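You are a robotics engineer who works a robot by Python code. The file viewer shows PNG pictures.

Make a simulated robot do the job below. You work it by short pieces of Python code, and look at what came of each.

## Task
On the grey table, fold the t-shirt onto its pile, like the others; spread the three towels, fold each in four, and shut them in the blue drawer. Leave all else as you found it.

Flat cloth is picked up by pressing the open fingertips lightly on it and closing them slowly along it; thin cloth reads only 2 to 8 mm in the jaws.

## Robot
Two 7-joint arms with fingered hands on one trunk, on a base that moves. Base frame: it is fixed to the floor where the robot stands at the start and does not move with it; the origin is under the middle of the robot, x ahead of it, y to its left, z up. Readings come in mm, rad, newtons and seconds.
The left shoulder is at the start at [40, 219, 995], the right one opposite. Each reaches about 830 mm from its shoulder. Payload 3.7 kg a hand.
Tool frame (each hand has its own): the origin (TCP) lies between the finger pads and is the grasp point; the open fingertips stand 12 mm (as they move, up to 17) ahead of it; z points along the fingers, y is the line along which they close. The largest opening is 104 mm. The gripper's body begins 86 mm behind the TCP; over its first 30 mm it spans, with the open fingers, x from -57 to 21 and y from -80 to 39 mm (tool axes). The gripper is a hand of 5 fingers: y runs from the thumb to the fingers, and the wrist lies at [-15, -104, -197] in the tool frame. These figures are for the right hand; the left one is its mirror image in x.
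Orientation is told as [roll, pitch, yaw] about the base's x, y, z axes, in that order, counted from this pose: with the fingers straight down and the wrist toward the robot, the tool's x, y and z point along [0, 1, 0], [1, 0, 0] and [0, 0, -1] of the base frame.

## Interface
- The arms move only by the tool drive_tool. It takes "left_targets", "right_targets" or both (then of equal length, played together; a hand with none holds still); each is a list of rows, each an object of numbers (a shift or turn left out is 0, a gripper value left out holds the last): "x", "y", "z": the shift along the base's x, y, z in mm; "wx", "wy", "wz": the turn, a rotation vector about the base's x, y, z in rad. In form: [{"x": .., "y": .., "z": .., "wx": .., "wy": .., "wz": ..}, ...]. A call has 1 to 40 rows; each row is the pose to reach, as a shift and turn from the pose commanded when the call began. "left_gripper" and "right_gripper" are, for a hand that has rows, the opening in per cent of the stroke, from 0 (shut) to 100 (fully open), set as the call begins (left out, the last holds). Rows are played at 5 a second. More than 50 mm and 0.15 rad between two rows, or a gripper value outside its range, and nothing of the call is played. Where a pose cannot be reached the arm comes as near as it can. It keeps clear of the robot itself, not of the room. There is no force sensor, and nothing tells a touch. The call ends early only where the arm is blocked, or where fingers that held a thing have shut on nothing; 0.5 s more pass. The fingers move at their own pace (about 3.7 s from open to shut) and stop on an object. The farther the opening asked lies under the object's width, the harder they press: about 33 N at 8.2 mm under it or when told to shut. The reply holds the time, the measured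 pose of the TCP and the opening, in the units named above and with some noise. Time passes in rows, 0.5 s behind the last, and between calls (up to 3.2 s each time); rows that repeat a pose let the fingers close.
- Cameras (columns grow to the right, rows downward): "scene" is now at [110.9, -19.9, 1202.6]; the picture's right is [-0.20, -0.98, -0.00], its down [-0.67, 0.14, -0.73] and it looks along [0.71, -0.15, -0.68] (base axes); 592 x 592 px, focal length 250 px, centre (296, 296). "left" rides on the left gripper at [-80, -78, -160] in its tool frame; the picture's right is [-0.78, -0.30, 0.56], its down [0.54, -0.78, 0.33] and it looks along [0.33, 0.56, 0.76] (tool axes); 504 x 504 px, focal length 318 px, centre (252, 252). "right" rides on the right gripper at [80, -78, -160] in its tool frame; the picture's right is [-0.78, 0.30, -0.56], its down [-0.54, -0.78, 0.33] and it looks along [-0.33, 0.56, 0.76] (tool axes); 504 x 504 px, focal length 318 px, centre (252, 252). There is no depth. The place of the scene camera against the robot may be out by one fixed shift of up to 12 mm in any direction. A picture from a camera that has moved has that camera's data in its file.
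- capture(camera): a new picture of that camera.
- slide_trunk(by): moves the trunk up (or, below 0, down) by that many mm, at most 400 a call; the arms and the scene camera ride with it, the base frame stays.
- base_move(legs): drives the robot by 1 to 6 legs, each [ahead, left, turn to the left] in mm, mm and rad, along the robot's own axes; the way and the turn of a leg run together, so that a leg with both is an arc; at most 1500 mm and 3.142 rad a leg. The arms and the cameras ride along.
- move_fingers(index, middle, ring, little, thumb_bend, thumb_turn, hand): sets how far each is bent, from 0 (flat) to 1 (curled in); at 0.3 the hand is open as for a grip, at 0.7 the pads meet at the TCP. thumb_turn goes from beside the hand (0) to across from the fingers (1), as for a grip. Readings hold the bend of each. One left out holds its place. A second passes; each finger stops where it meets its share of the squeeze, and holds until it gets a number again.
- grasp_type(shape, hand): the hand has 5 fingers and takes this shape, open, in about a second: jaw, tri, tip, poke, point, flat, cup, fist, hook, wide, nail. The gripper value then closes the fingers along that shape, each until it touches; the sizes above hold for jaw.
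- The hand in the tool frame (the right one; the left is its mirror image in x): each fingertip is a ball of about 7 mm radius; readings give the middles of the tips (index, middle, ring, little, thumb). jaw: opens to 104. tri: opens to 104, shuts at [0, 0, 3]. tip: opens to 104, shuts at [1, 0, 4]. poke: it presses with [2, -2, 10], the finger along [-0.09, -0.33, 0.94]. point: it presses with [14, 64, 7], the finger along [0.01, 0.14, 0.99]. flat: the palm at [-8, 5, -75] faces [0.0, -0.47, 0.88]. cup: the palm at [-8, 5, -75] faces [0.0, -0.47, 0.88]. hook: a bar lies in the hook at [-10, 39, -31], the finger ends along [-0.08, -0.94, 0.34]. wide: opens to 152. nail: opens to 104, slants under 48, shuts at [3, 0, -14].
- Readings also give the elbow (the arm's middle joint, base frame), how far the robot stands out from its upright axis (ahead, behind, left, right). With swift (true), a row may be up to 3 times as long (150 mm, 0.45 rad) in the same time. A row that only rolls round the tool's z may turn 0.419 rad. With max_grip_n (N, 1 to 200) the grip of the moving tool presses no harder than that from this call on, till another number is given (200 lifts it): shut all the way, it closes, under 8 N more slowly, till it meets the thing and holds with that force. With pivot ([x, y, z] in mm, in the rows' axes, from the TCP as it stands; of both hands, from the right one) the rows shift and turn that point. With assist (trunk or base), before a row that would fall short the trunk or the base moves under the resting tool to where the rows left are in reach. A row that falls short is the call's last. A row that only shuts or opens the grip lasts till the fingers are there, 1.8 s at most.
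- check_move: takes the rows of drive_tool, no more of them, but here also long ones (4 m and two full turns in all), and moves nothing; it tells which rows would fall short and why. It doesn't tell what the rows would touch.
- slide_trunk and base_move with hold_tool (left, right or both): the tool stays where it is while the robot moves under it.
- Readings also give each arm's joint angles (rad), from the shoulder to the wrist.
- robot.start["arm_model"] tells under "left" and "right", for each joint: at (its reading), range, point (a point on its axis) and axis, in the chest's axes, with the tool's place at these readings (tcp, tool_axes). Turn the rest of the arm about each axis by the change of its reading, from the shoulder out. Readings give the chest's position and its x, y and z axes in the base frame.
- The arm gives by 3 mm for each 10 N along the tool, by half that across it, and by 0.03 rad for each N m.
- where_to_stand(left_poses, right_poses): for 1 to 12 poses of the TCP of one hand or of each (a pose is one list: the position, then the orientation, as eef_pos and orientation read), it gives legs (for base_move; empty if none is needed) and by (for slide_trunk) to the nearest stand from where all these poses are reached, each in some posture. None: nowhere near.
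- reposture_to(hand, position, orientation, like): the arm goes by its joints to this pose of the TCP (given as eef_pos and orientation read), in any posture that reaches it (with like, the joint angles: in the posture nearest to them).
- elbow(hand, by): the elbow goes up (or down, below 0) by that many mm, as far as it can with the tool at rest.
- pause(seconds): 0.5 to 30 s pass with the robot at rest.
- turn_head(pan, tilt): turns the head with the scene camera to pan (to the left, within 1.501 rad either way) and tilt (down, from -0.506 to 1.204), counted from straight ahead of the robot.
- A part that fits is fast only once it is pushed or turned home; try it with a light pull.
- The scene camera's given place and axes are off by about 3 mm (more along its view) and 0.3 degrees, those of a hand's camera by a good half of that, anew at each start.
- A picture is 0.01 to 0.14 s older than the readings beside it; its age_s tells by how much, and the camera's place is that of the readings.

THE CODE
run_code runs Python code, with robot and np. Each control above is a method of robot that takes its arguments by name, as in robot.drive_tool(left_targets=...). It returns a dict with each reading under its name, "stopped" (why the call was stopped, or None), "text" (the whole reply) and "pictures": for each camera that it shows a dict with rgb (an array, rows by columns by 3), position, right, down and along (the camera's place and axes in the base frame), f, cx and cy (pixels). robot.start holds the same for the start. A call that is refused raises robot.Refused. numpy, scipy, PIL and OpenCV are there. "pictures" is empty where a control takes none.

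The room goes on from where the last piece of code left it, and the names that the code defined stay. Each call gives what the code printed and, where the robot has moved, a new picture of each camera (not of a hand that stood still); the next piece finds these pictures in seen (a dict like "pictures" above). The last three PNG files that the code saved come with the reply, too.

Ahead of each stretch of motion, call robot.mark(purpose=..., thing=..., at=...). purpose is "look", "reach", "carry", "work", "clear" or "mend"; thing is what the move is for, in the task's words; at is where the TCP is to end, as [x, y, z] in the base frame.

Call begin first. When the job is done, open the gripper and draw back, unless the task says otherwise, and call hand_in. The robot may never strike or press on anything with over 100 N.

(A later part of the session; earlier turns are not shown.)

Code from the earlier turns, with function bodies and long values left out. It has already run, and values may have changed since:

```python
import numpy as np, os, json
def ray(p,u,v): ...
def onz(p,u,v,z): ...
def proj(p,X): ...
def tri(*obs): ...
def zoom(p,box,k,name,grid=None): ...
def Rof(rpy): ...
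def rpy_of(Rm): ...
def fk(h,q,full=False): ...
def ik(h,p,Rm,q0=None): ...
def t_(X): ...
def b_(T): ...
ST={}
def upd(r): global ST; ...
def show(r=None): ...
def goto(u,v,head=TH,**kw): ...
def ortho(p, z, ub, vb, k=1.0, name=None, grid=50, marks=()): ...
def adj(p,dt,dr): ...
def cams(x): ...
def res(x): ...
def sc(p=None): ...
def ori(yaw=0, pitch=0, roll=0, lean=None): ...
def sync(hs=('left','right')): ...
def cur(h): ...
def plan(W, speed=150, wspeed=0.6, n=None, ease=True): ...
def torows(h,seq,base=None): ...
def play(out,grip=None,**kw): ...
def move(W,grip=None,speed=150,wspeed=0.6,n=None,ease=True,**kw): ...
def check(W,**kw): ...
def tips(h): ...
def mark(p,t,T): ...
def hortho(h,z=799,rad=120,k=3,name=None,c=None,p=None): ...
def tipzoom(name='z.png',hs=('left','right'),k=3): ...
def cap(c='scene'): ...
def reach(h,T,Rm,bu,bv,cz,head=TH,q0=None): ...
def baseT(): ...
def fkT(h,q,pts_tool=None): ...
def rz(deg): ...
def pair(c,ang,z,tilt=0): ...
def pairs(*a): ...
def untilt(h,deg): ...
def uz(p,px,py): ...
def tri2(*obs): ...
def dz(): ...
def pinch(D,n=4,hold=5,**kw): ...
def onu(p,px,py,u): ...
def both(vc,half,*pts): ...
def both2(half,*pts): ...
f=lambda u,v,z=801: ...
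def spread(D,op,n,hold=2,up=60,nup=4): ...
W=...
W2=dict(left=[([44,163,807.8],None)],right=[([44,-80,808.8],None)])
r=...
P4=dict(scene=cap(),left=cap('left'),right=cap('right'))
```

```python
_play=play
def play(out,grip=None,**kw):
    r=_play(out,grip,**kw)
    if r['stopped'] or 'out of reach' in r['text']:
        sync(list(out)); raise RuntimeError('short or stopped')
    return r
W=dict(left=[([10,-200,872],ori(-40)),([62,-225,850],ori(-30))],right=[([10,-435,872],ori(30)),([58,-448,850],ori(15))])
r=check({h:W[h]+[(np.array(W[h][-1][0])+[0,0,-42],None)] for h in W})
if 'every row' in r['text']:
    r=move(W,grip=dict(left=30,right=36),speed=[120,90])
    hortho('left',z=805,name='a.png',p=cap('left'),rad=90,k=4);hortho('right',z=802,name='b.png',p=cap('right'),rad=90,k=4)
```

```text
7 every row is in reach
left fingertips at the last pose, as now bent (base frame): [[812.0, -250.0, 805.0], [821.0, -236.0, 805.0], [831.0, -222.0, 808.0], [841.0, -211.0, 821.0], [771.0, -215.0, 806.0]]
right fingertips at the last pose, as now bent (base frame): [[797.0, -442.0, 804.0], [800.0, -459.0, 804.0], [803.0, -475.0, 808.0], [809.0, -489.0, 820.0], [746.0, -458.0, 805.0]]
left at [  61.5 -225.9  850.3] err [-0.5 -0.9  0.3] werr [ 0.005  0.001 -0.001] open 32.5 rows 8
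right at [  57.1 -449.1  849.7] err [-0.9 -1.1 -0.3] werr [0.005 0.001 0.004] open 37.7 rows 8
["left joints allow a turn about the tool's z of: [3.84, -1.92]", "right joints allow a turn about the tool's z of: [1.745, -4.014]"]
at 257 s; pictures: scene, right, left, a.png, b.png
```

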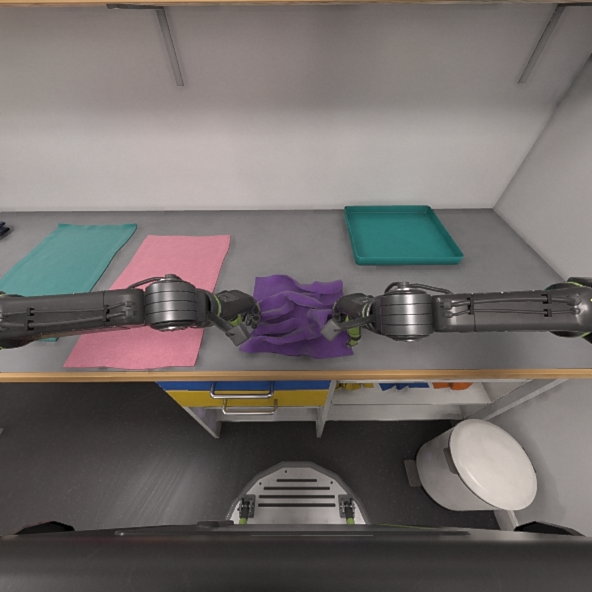

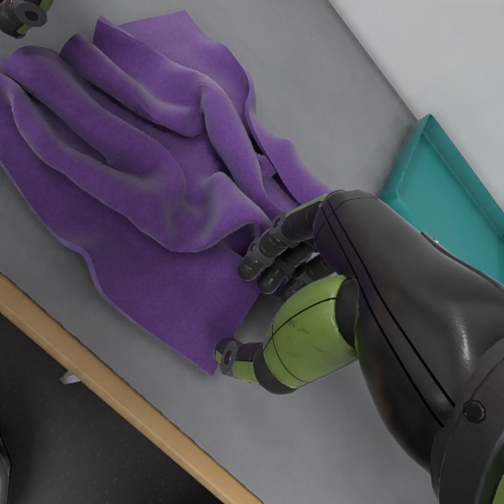

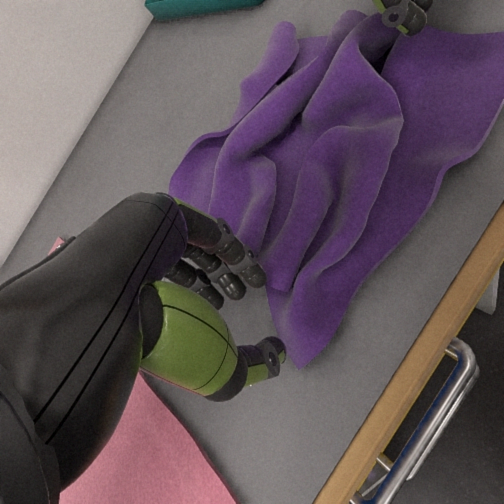

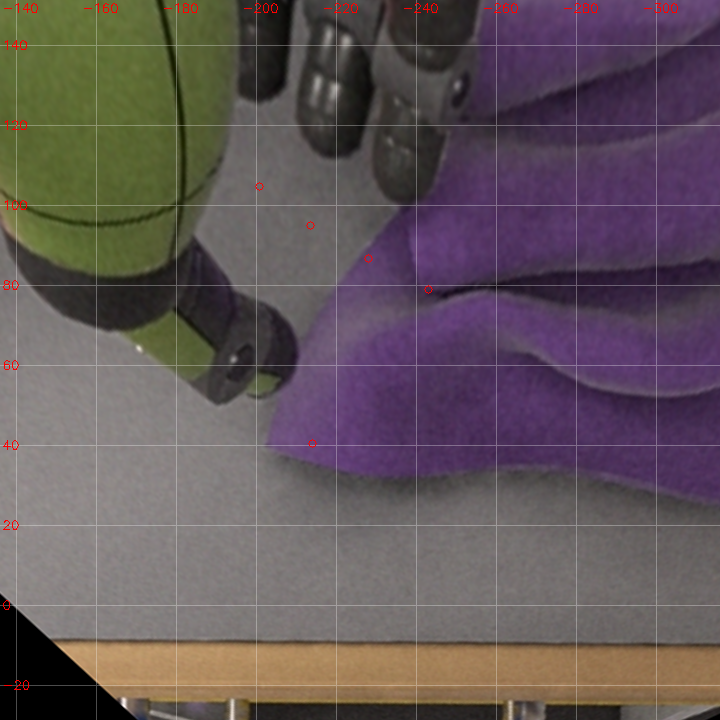

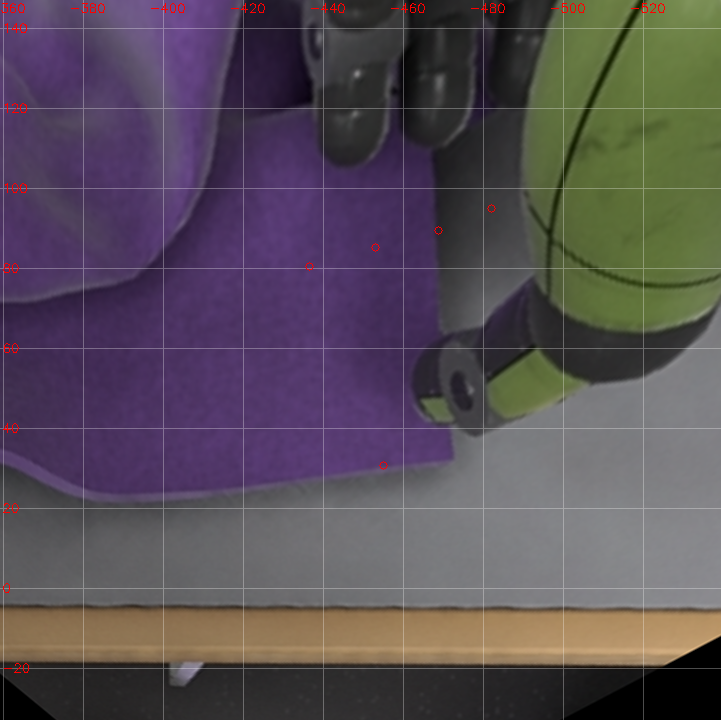

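```python
r=move(dict(left=[([60,-223,808.5],None)],right=[([62,-448,809],None)]),speed=45)
d=dz();print(d)
if min(d)>0.8 and max(d)<7:
    r=pinch(dict(left=[0,0,d[0]-3],right=[6,1,d[1]-3]),n=4,hold=5)
    mark("work","purple towel",[460,-200,818])
    W=dict(left=[([62,-220,860],None),([70,-214,990],ori(-18,-5))],right=[([66,-452,860],None),([70,-458,990],ori(12,-5))])
    r=move(W,speed=120)
```

```text
left at [  60.1 -225.2  812.6] err [ 0.1 -2.2  4.1] werr [ 0.    -0.006 -0.001] open 32.8 rows 5
right at [  61.5 -449.2  812.7] err [-0.5 -1.2  3.7] werr [ 0.006 -0.003  0.004] open 37.9 rows 5
["left joints allow a turn about the tool's z of: [3.665, -2.094]", "right joints allow a turn about the tool's z of: [1.745, -0.698]"]
[np.float64(4.1), np.float64(3.7)]
left at [  60.4 -223.8  811.2] err [ 0.4 -0.8  1.6] werr [ 0.004 -0.003 -0.   ] open 0.0 rows 9
right at [  67.8 -447.8  812. ] err [-0.2 -0.8  2.3] werr [ 0.006 -0.003  0.004] open 5.3 rows 9
["left joints allow a turn about the tool's z of: [3.665, -2.094]", "right joints allow a turn about the tool's z of: [1.745, -0.698]"]
left at [  69.4 -215.3  990.6] err [-0.6 -1.3  0.6] werr [0.001 0.002 0.001] open 0.0 rows 8
right at [  69.6 -459.5  990.3] err [-0.4 -1.5  0.3] werr [ 0.    -0.002 -0.003] open 0.0 rows 8
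["left joints allow a turn about the tool's z of: [4.014, -2.443]", "right joints allow a turn about the tool's z of: [1.745, -4.014]"]
at 263 s; pictures: scene, right, left
```

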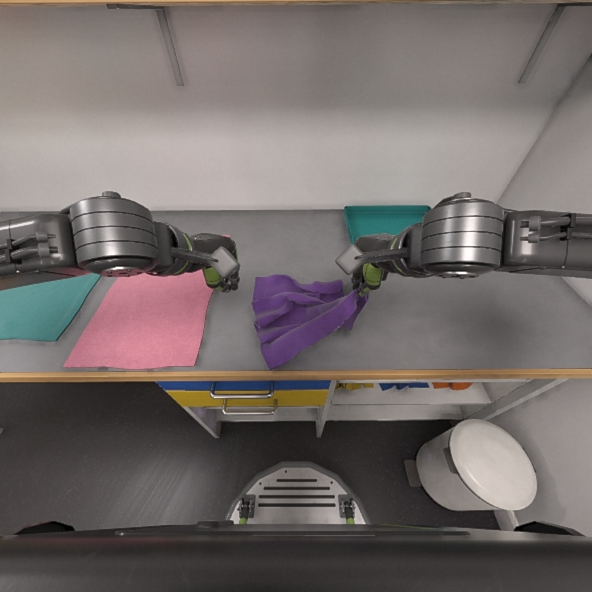

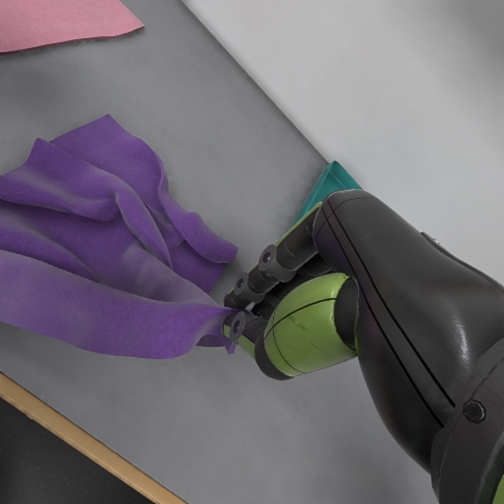

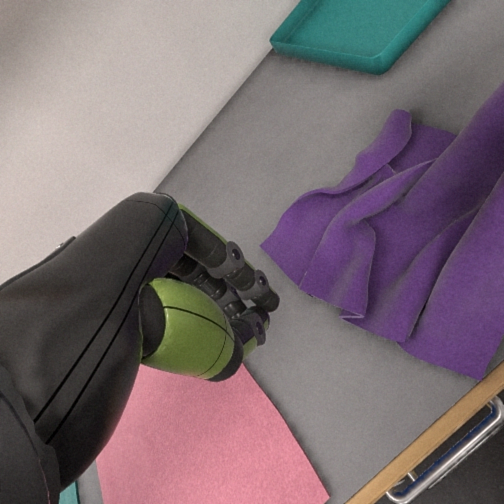

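```python
ortho(seen['left'],802,(-60,320),(-540,-150),2.2,'a.png',grid=20);ortho(sc(),802,(-60,320),(-540,-150),2.2,'b.png',grid=20)
zoom(seen['scene'],(230,260,390,385),7,'c.png',10)
print(t_(tri((sc(),270,370),(seen['left'],482,381))[0]),t_(tri((sc(),260,347),(seen['left'],398,343))[0]))
```

```text
[  -8.36560735 -277.6662504   803.3       ] [  61.81304646 -249.98581417  783.5       ]
at 263 s; pictures: a.png, b.png, c.png
```

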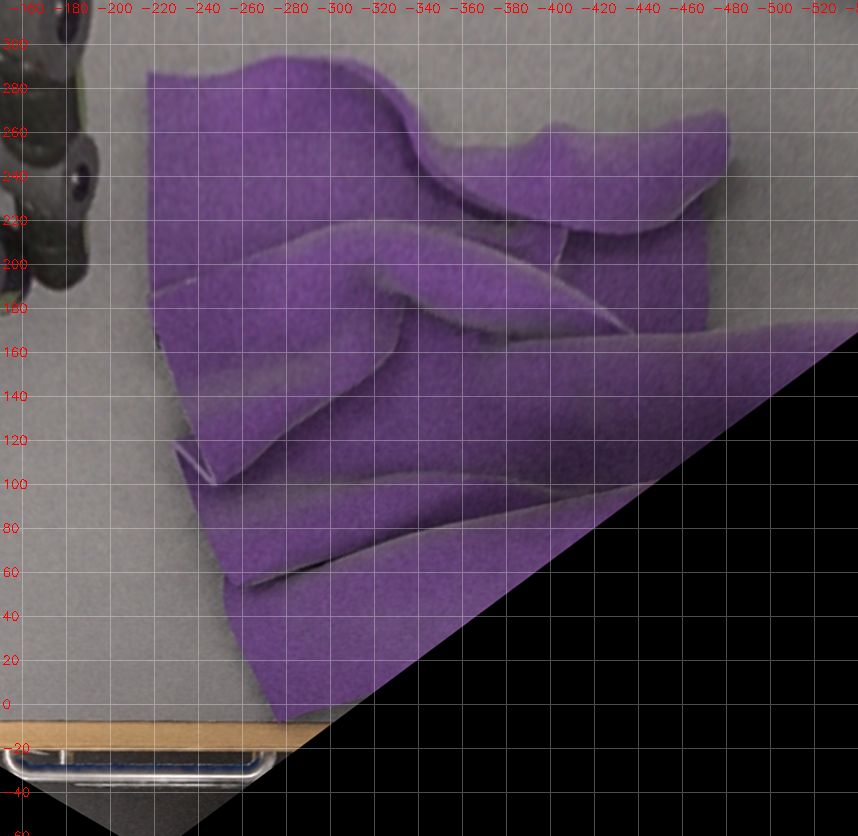

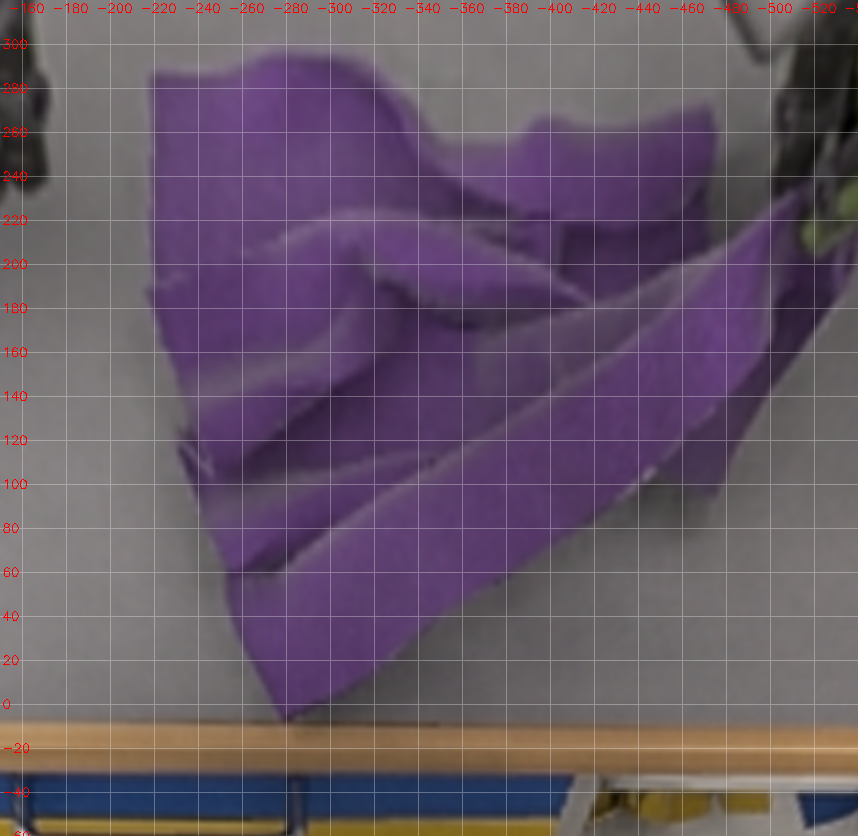

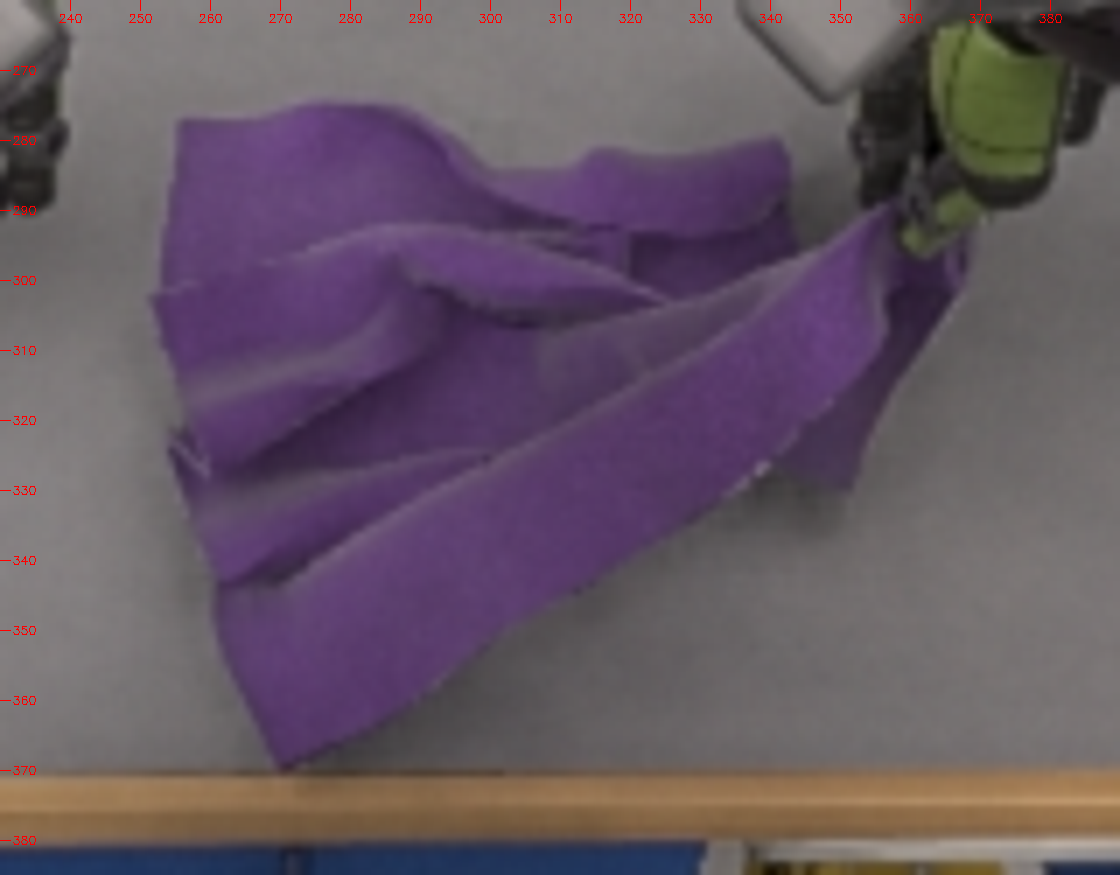

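```python
mark("mend","purple towel",[27,-290,811])
W=dict(left=[([40,-270,890],ori(-10)),([27,-289,845],ori(-5))],right=[([60,-480,940],ori(14,-3)),([55,-492,905],ori(15,0))])
r=check({h:W[h]+[(np.array(W[h][-1][0])+[0,0,-37 if h=='left' else 0],None)] for h in W})
if 'every row' in r['text']:
    r=move(W,grip=dict(left=36),speed=[110,70])
    hortho('left',z=802,name='a.png',p=cap('left'),rad=90,k=4)
```

```text
7 every row is in reach
left fingertips at the last pose, as now bent (base frame): [[756.0, -299.0, 805.0], [759.0, -280.0, 805.0], [762.0, -265.0, 809.0], [767.0, -251.0, 821.0], [753.0, -290.0, 811.0]]
right fingertips at the last pose, as now bent (base frame): [[766.0, -489.0, 901.0], [766.0, -507.0, 902.0], [770.0, -524.0, 905.0], [776.0, -538.0, 917.0], [754.0, -496.0, 903.0]]
left at [  26.7 -290.8  845.6] err [-0.3 -1.8  0.6] werr [ 0.004  0.003 -0.002] open 36.5 rows 9
right at [  54.5 -494.1  905.2] err [-0.5 -2.1  0.2] werr [ 0.005  0.    -0.004] open 0.0 rows 9
["left joints allow a turn about the tool's z of: [4.363, -1.396]", "right joints allow a turn about the tool's z of: [1.745, -4.014]"]
at 266 s; pictures: scene, right, left, a.png
```

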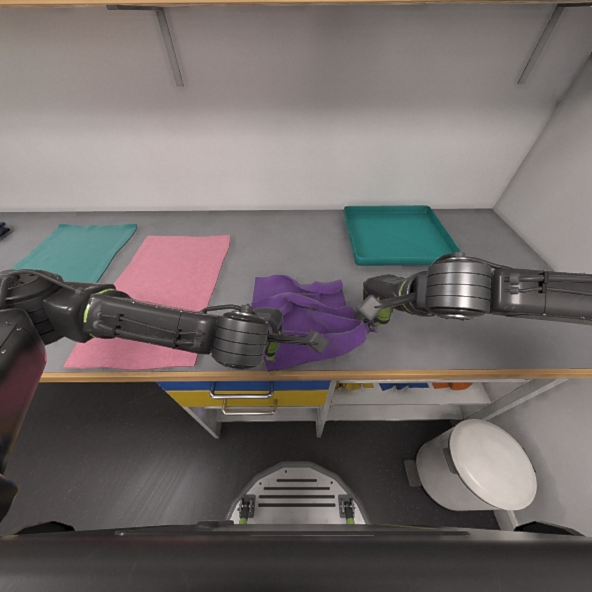

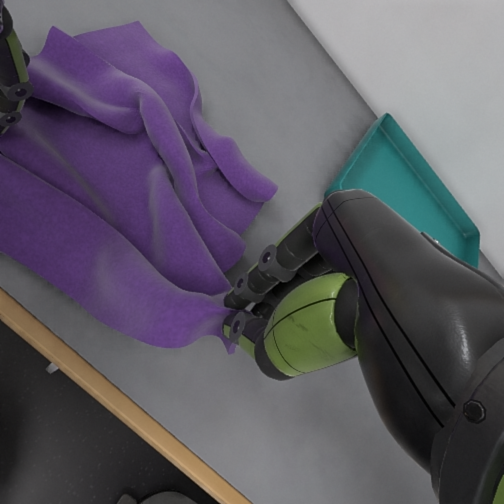

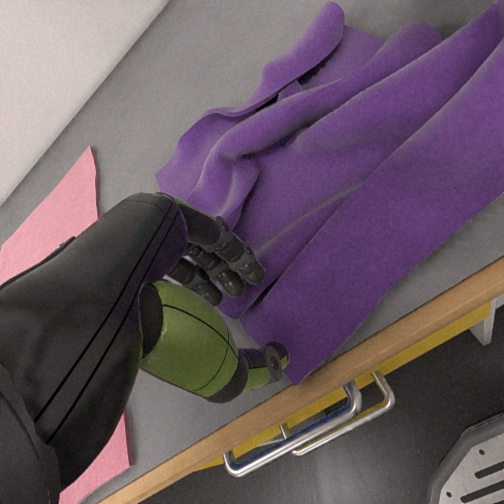

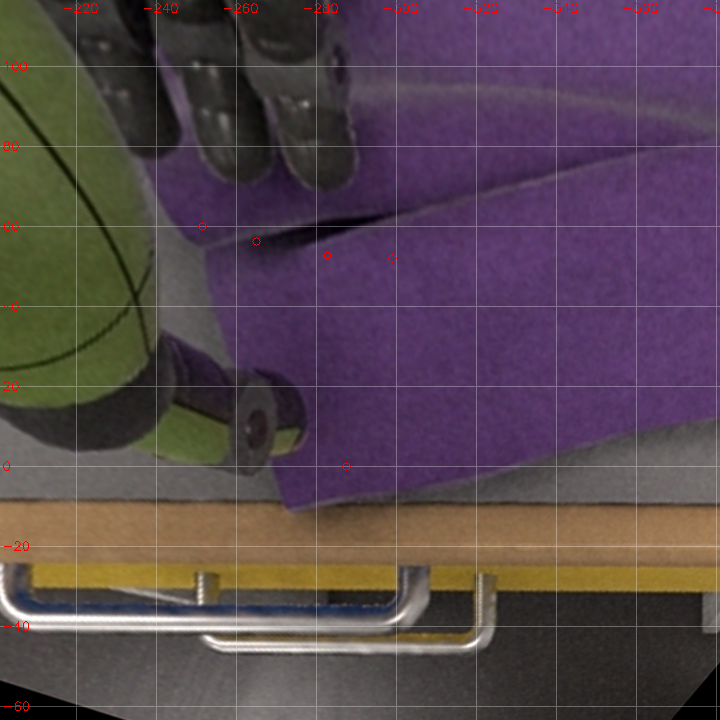

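```python
r=move(dict(left=[([24,-289,807.5],None)]),speed=45)
d=dz();print(d)
r=pinch(dict(left=[6,0,min(0,d[0]-4)]),n=4,hold=5)
print(ST['left_fingertips'])
r=move(dict(left=[([38,-275,850],None),([55,-250,905],ori(-12))]),speed=100)
```

```text
left at [  24.1 -291.1  812.1] err [ 0.1 -2.1  4.6] werr [ 0.001 -0.009  0.   ] open 38.4 rows 5
["left joints allow a turn about the tool's z of: [1.222, -1.396]"]
[np.float64(4.6), np.float64(0.6)]
left at [  31.3 -291.2  811.6] err [ 1.3 -2.2  4.1] werr [ 0.002 -0.005  0.   ] open 2.0 rows 9
["left joints allow a turn about the tool's z of: [1.222, -1.396]"]
[[-7.7, 14.3, 3.8], [10.8, 9.5, 4.3], [28.4, 6.2, -0.2], [43.4, 7.8, -12.8], [-1.9, -0.7, 2.4]]
left at [  54.5 -252.1  906.2] err [-0.5 -2.1  1.2] werr [0.005 0.004 0.002] open 0.0 rows 6
["left joints allow a turn about the tool's z of: [4.189, -1.571]"]
at 272 s; pictures: scene, left
```

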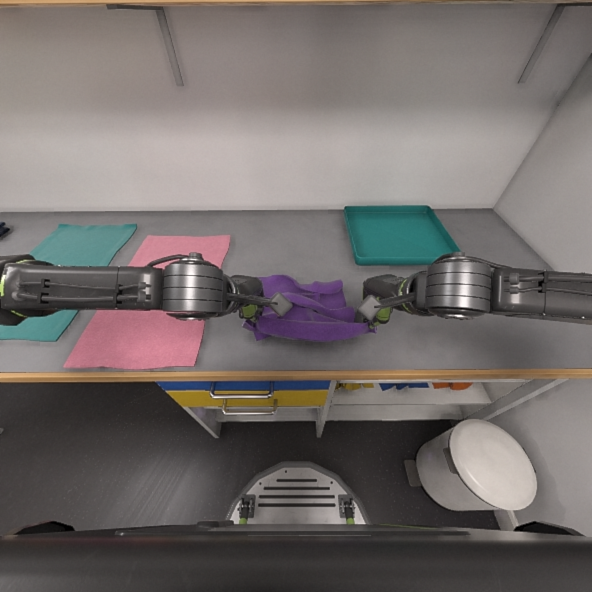

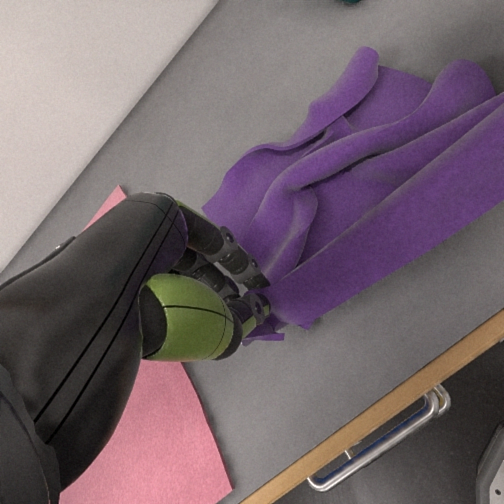

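```python
mark("work","purple towel",[460,-200,818])
W=both2(123,(85,-350,1050,-5,12),(95,-332,1200,-8,12),(50,-325,1295,-8,12),(-12,-325,1296,-8,12))
W2=both2(123,(-26,-325,1275,-8,12),(-22,-325,1240,-8,12),(40,-325,1188,-8,10),(150,-325,1080,-6,10),(270,-325,960,-3,8),(330,-325,895,0,6))
r=check({h:W[h]+W2[h] for h in W})
if 'every row' in r['text']: r=move(W,speed=[150,160,140,90])
```

```text
35 every row is in reach
left fingertips at the last pose, as now bent (base frame): [[1077.0, -237.0, 891.0], [1072.0, -217.0, 893.0], [1073.0, -202.0, 896.0], [1077.0, -187.0, 908.0], [1065.0, -231.0, 896.0]]
right fingertips at the last pose, as now bent (base frame): [[1045.0, -466.0, 891.0], [1042.0, -485.0, 892.0], [1044.0, -502.0, 895.0], [1047.0, -516.0, 907.0], [1032.0, -472.0, 893.0]]
left at [ -12.8 -203.5 1296.2] err [-0.8 -1.5  0.2] werr [0.    0.001 0.005] open 0.0 rows 17
right at [ -13.3 -449.3 1296.6] err [-1.3 -1.3  0.6] werr [ 0.    -0.001 -0.001] open 0.0 rows 17
["left joints allow a turn about the tool's z of: [2.269, -1.571]", "right joints allow a turn about the tool's z of: [1.571, -2.269]"]
at 276 s; pictures: scene, right, left
```

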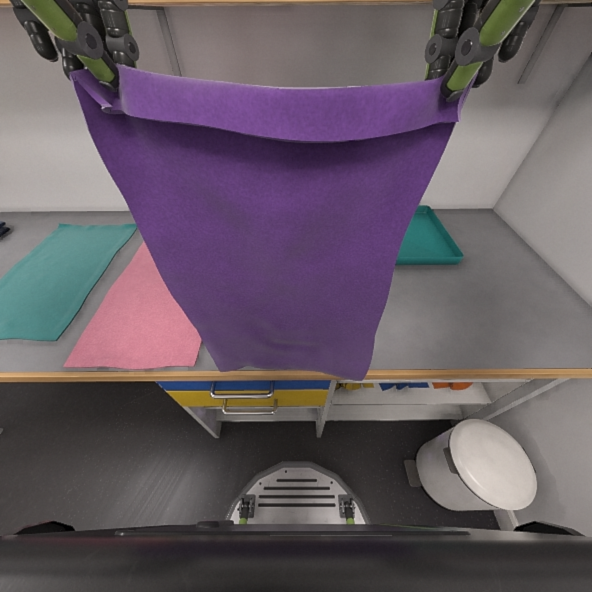

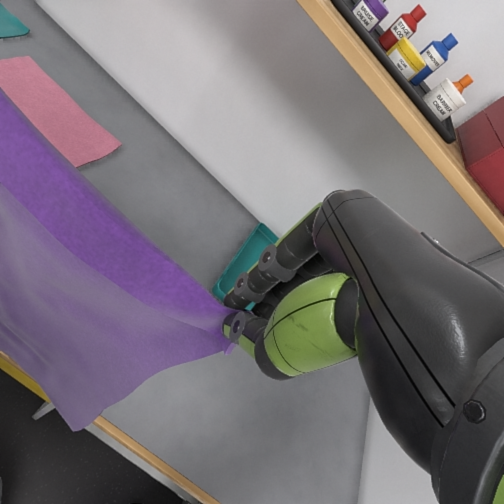

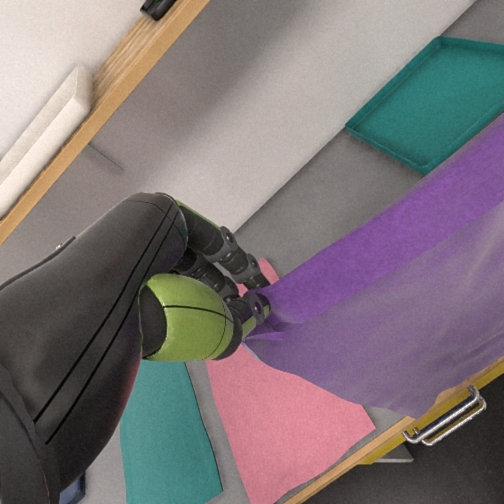

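```python
W2=both2(124,(-30,-325,1275,-8,12),(-26,-325,1240,-8,12),(40,-325,1185,-8,10),(150,-325,1078,-6,10),(260,-325,968,-3,8),(315,-325,905,0,6))
r=move(W2,speed=[70,80,120,150,150,140])
bu,bv,cz,a=baseT()
goto(-258,bv);sync()
r=move(both2(124,(428,-325,858,2,6),(440,-325,820,2,6)),speed=80)
ortho(cap(),801,(-60,620),(-600,-50),1.5,'a.png')
```

```text
left at [ 314.8 -202.3  905.2] err [-0.2 -1.3  0.2] werr [ 0.001  0.002 -0.003] open 0.0 rows 22
right at [ 314.9 -450.4  904.9] err [-0.1 -1.4 -0.1] werr [0.004 0.002 0.003] open 0.0 rows 22
["left joints allow a turn about the tool's z of: [1.047, -1.222]", "right joints allow a turn about the tool's z of: [1.222, -1.047]"]
left at [ 439.9 -202.2  820.4] err [-0.1 -1.2  0.4] werr [-0.003  0.    -0.001] open 0.0 rows 6
right at [ 439.6 -448.9  819.9] err [-0.4  0.1 -0.1] werr [-0.  0.  0.] open 0.0 rows 6
["left joints allow a turn about the tool's z of: [0.524, -0.873]", "right joints allow a turn about the tool's z of: [0.698, -0.524]"]
at 291 s; pictures: scene, right, left, a.png
```

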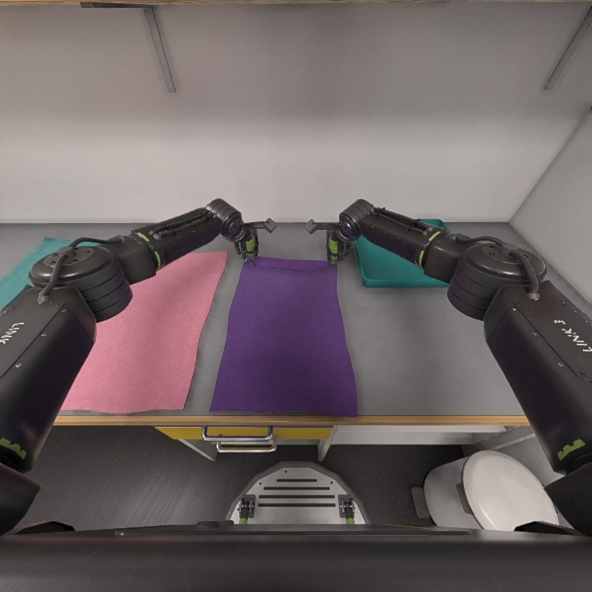

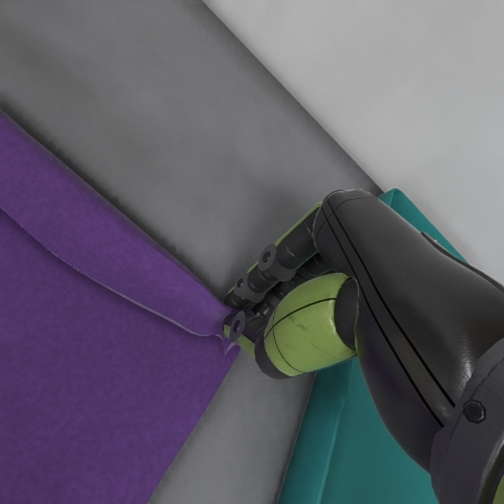

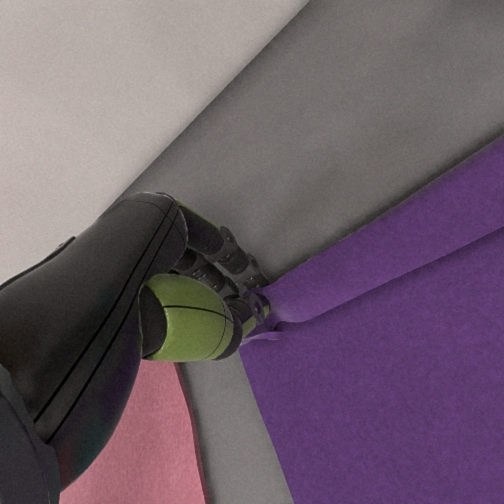

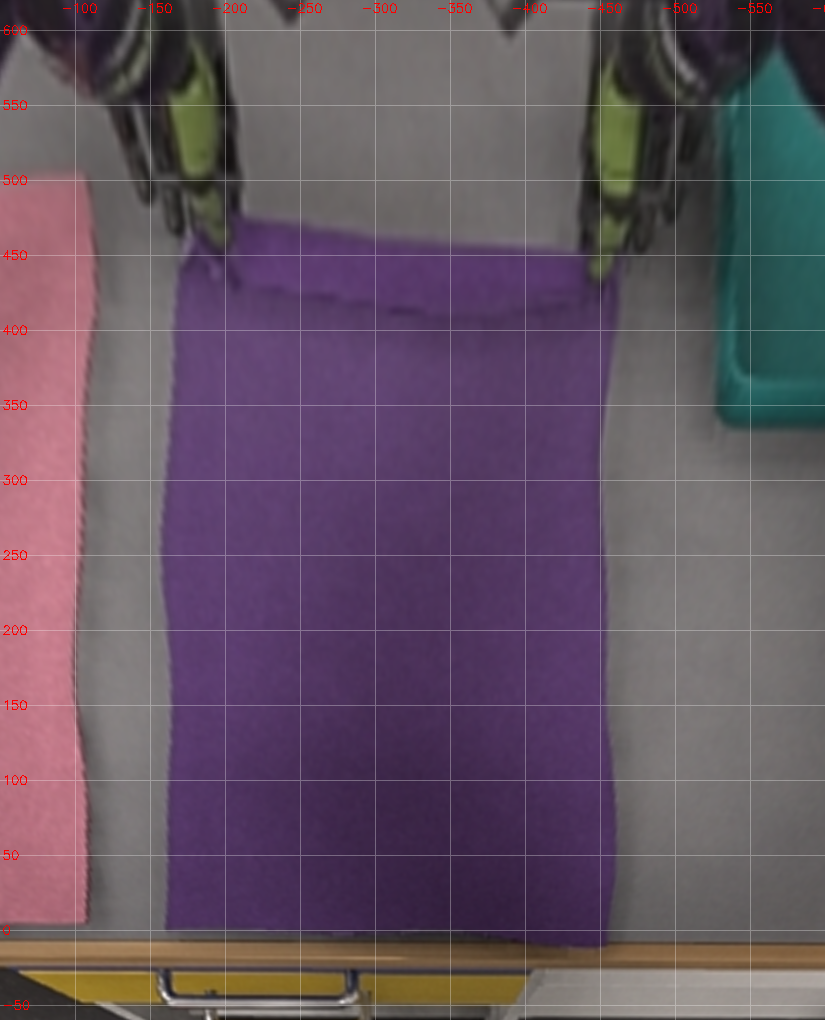

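```python
mark("clear","purple towel",[490,-200,880])
W=dict(left=[([441,-201,819],ori(-6,-2)),([457,-201,820],ori(-6,-9)),([502,-200,822],ori(-6,-17)),([485,-195,875],ori(-8,-14))],
       right=[([446,-449,820],ori(6,-2)),([462,-449,821],ori(6,-9)),([502,-447,823],ori(6,-17)),([485,-442,875],ori(8,-14))])
r=check(W)
if 'every row' in r['text']:
    r=move(W,grip=dict(left=34,right=34),speed=[7,30,55,100])
    ortho(cap(),801,(-60,620),(-600,300),1.5,'a.png')
```

```text
5 every row is in reach
left fingertips at the last pose, as now bent (base frame): [[1233.0, -242.0, 875.0], [1228.0, -222.0, 874.0], [1229.0, -206.0, 877.0], [1231.0, -191.0, 889.0], [1220.0, -235.0, 876.0]]
right fingertips at the last pose, as now bent (base frame): [[1200.0, -471.0, 872.0], [1198.0, -489.0, 872.0], [1199.0, -506.0, 875.0], [1200.0, -521.0, 887.0], [1187.0, -477.0, 870.0]]
left at [ 484.9 -195.   875.7] err [-0.1  0.   0.7] werr [ 0.003 -0.004  0.002] open 37.0 rows 14
right at [ 483.7 -442.4  875.5] err [-1.3 -0.4  0.5] werr [ 0.004 -0.    -0.002] open 36.4 rows 14
["left joints allow a turn about the tool's z of: [0.175, -1.047]", "right joints allow a turn about the tool's z of: [0.873, -0.175]"]
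at 294 s; pictures: scene, right, left, a.png
```

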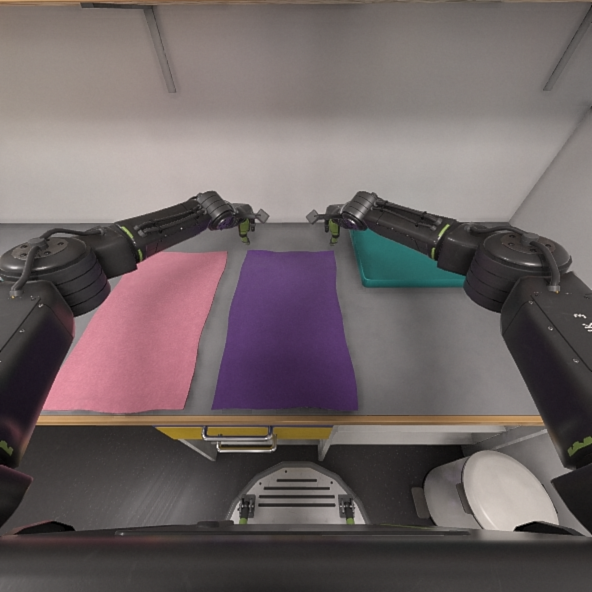

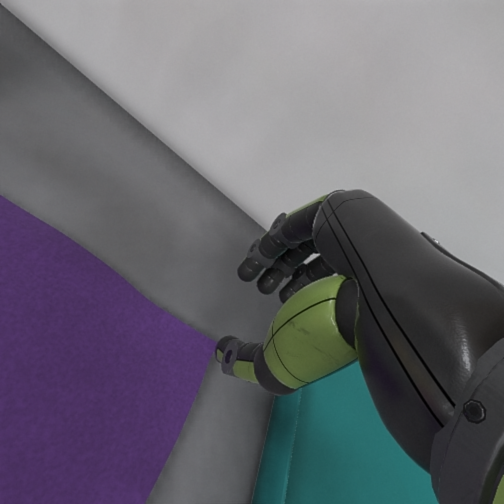

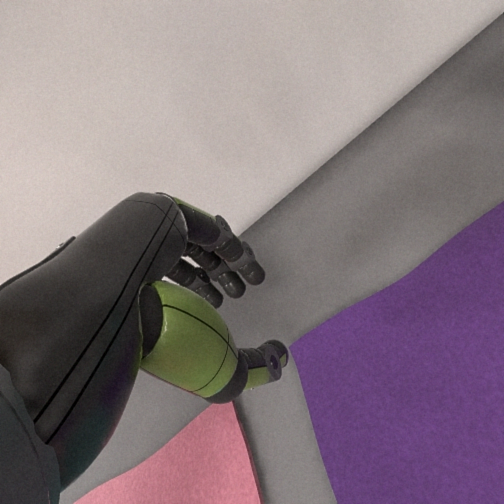

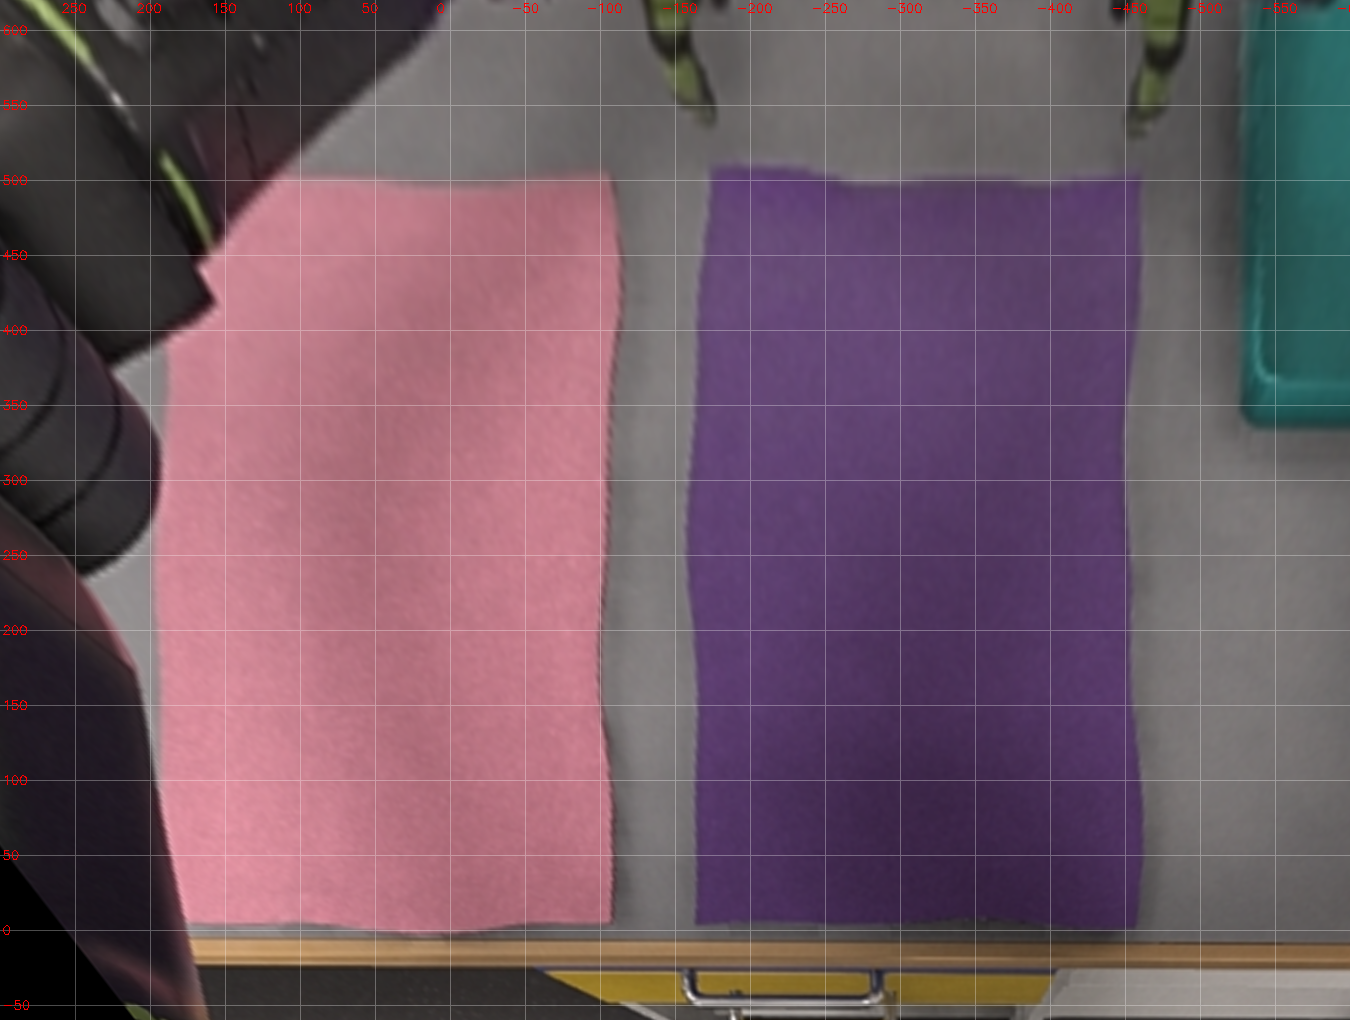

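```python
upd(robot.pause(seconds=1.5))
mark("reach","purple towel",[479,-197,811])
W=dict(left=[([478,-197,832],ori(-4,0))],right=[([474,-439,832],ori(4,0))])
r=check({h:W[h]+[(np.array(W[h][-1][0])+[0,0,-25],None)] for h in W})
if 'every row' in r['text']:
    r=move(W,grip=dict(left=36,right=36),speed=60)
    hortho('left',z=801,name='a.png',p=cap('left'),rad=70,k=4);hortho('right',z=801,name='b.png',p=cap('right'),rad=70,k=4)
```

```text
3 every row is in reach
left fingertips at the last pose, as now bent (base frame): [[1235.0, -244.0, 803.0], [1237.0, -227.0, 803.0], [1240.0, -210.0, 807.0], [1244.0, -197.0, 819.0], [1185.0, -230.0, 804.0]]
right fingertips at the last pose, as now bent (base frame): [[1213.0, -469.0, 803.0], [1213.0, -486.0, 803.0], [1213.0, -503.0, 806.0], [1215.0, -518.0, 819.0], [1162.0, -474.0, 804.0]]
left at [ 477.8 -197.8  832.1] err [-0.2 -0.8  0.1] werr [-0.002  0.002 -0.005] open 38.5 rows 4
right at [ 473.1 -438.6  832.4] err [-0.9  0.4  0.4] werr [-0.006 -0.002 -0.002] open 37.8 rows 4
["left joints allow a turn about the tool's z of: [0.175, -0.349]", "right joints allow a turn about the tool's z of: [0.349, -0.175]"]
at 298 s; pictures: scene, right, left, a.png, b.png
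```

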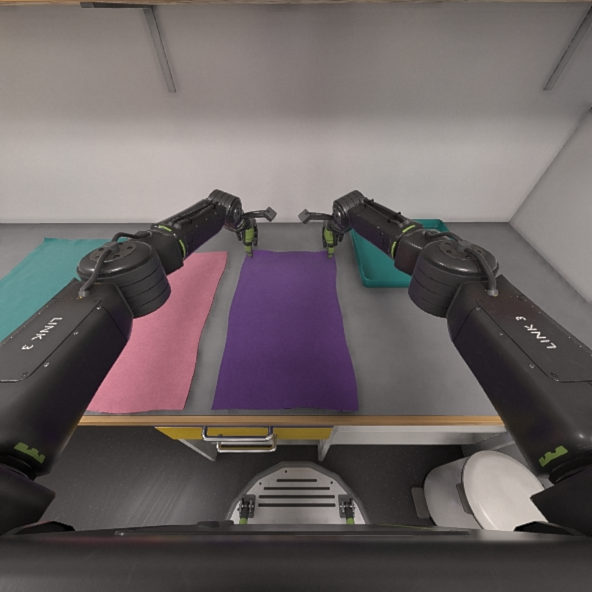

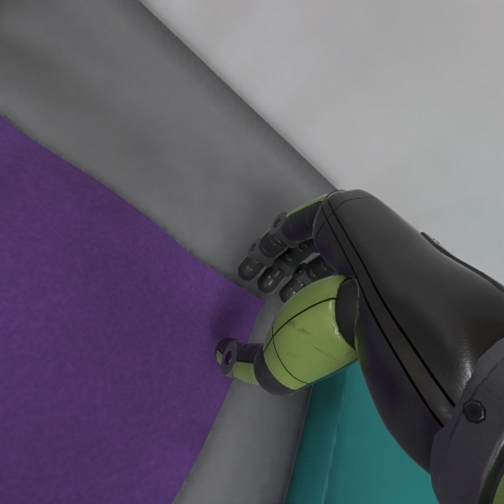

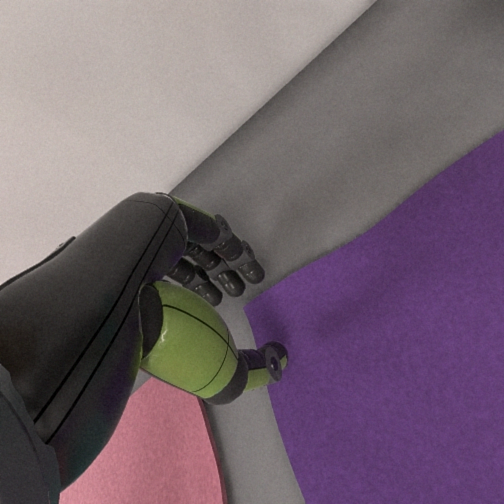

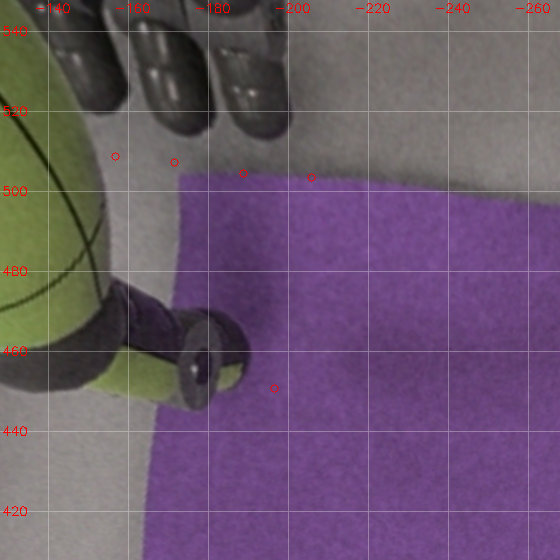

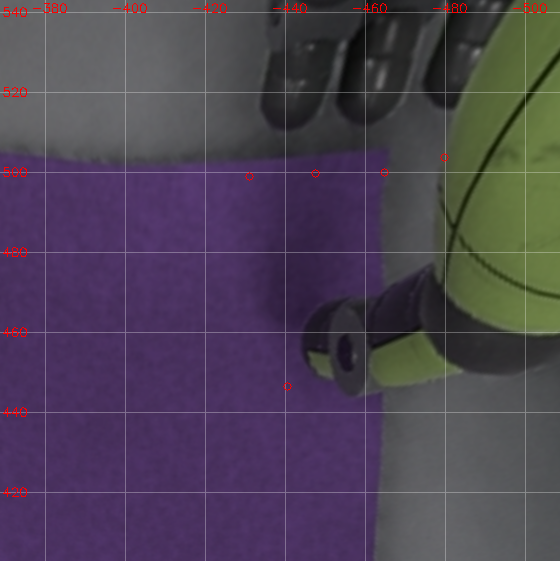

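```python
r=move(dict(left=[([473,-194,807],None)],right=[([473,-442,808],None)]),speed=35)
d=dz();print(d)
if min(d)>0.8 and max(d)<7:
    r=pinch(dict(left=[-13,0,min(0.5,d[0]-3.5)],right=[-13,0,min(0.5,d[1]-3.5)]),n=4,hold=5)
    mark("work","purple towel",[55,-186,828])
    r=move(both2(124,(448,-318,865,-3,5),(400,-316,945,-6,7),(320,-314,995,-9,9)),speed=120)
```

```text
left at [ 472.6 -195.5  809.6] err [-0.4 -1.5  2.6] werr [-0.004 -0.002 -0.005] open 38.6 rows 4
right at [ 472.9 -441.3  811.6] err [-0.1  0.7  3.6] werr [-0.003 -0.005 -0.002] open 38.4 rows 4
["left joints allow a turn about the tool's z of: [0.175, -0.349]", "right joints allow a turn about the tool's z of: [0.175, 0.0]"]
[np.float64(2.6), np.float64(3.6)]
left at [ 457.8 -195.2  809.7] err [-2.2 -1.2  3.6] werr [-0.004  0.    -0.005] open 0.0 rows 9
right at [ 458.  -442.6  812.2] err [-2.  -0.6  4.1] werr [-0.003 -0.004 -0.002] open 0.0 rows 9
["left joints allow a turn about the tool's z of: [0.175, -0.524]", "right joints allow a turn about the tool's z of: [0.524, -0.175]"]
left at [ 318.7 -191.1  995.9] err [-1.3 -1.1  0.9] werr [-0.003  0.001 -0.   ] open 0.0 rows 11
right at [ 319.2 -438.1  995.6] err [-0.8 -0.1  0.6] werr [-0.003  0.003 -0.001] open 0.0 rows 11
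["left joints allow a turn about the tool's z of: [2.443, -2.618]", "right joints allow a turn about the tool's z of: [2.443, -2.443]"]
at 305 s; pictures: scene, right, left
```

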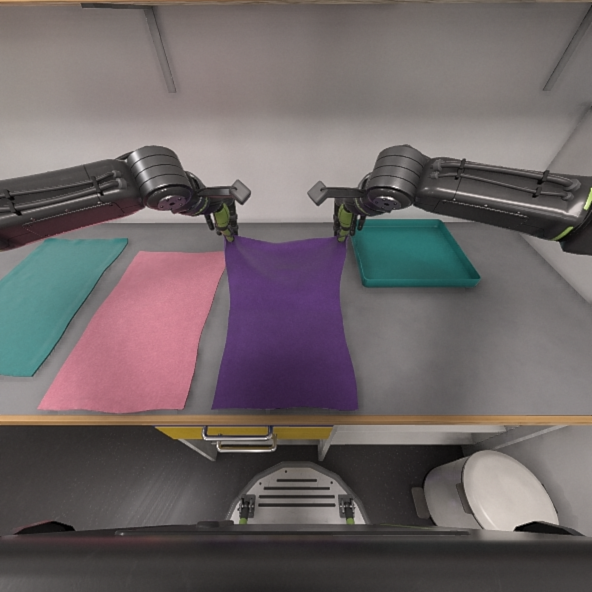

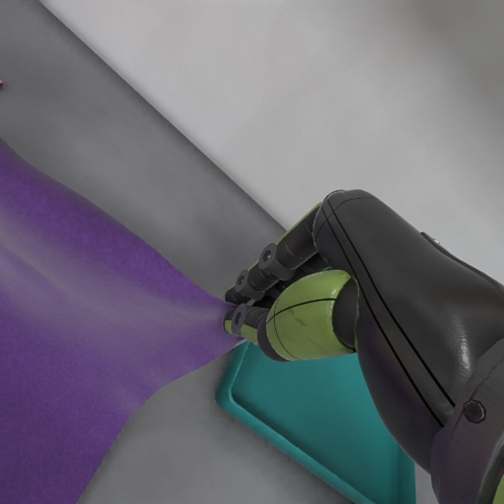

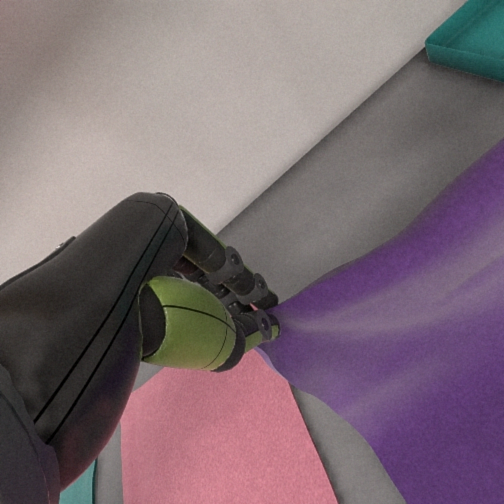

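```python
bu,bv,cz,a=baseT()
goto(-385,bv);sync()
r=move(both2(126,(130,-311,935,-13,10),(88,-310,875,-16,10),(70,-310,826,-18,10)),speed=110)
ortho(cap(),803,(-60,320),(-520,-100),2.2,'a.png',grid=20)
```

```text
left at [  70.2 -183.9  825.4] err [ 0.2  0.1 -0.6] werr [ 0.001  0.003 -0.001] open 0.0 rows 10
right at [  69.9 -435.2  827.5] err [-0.1  0.8  1.5] werr [-0.     0.001  0.002] open 0.0 rows 10
["left joints allow a turn about the tool's z of: [1.047, -1.571]", "right joints allow a turn about the tool's z of: [1.571, -1.222]"]
at 310 s; pictures: scene, right, left, a.png
```

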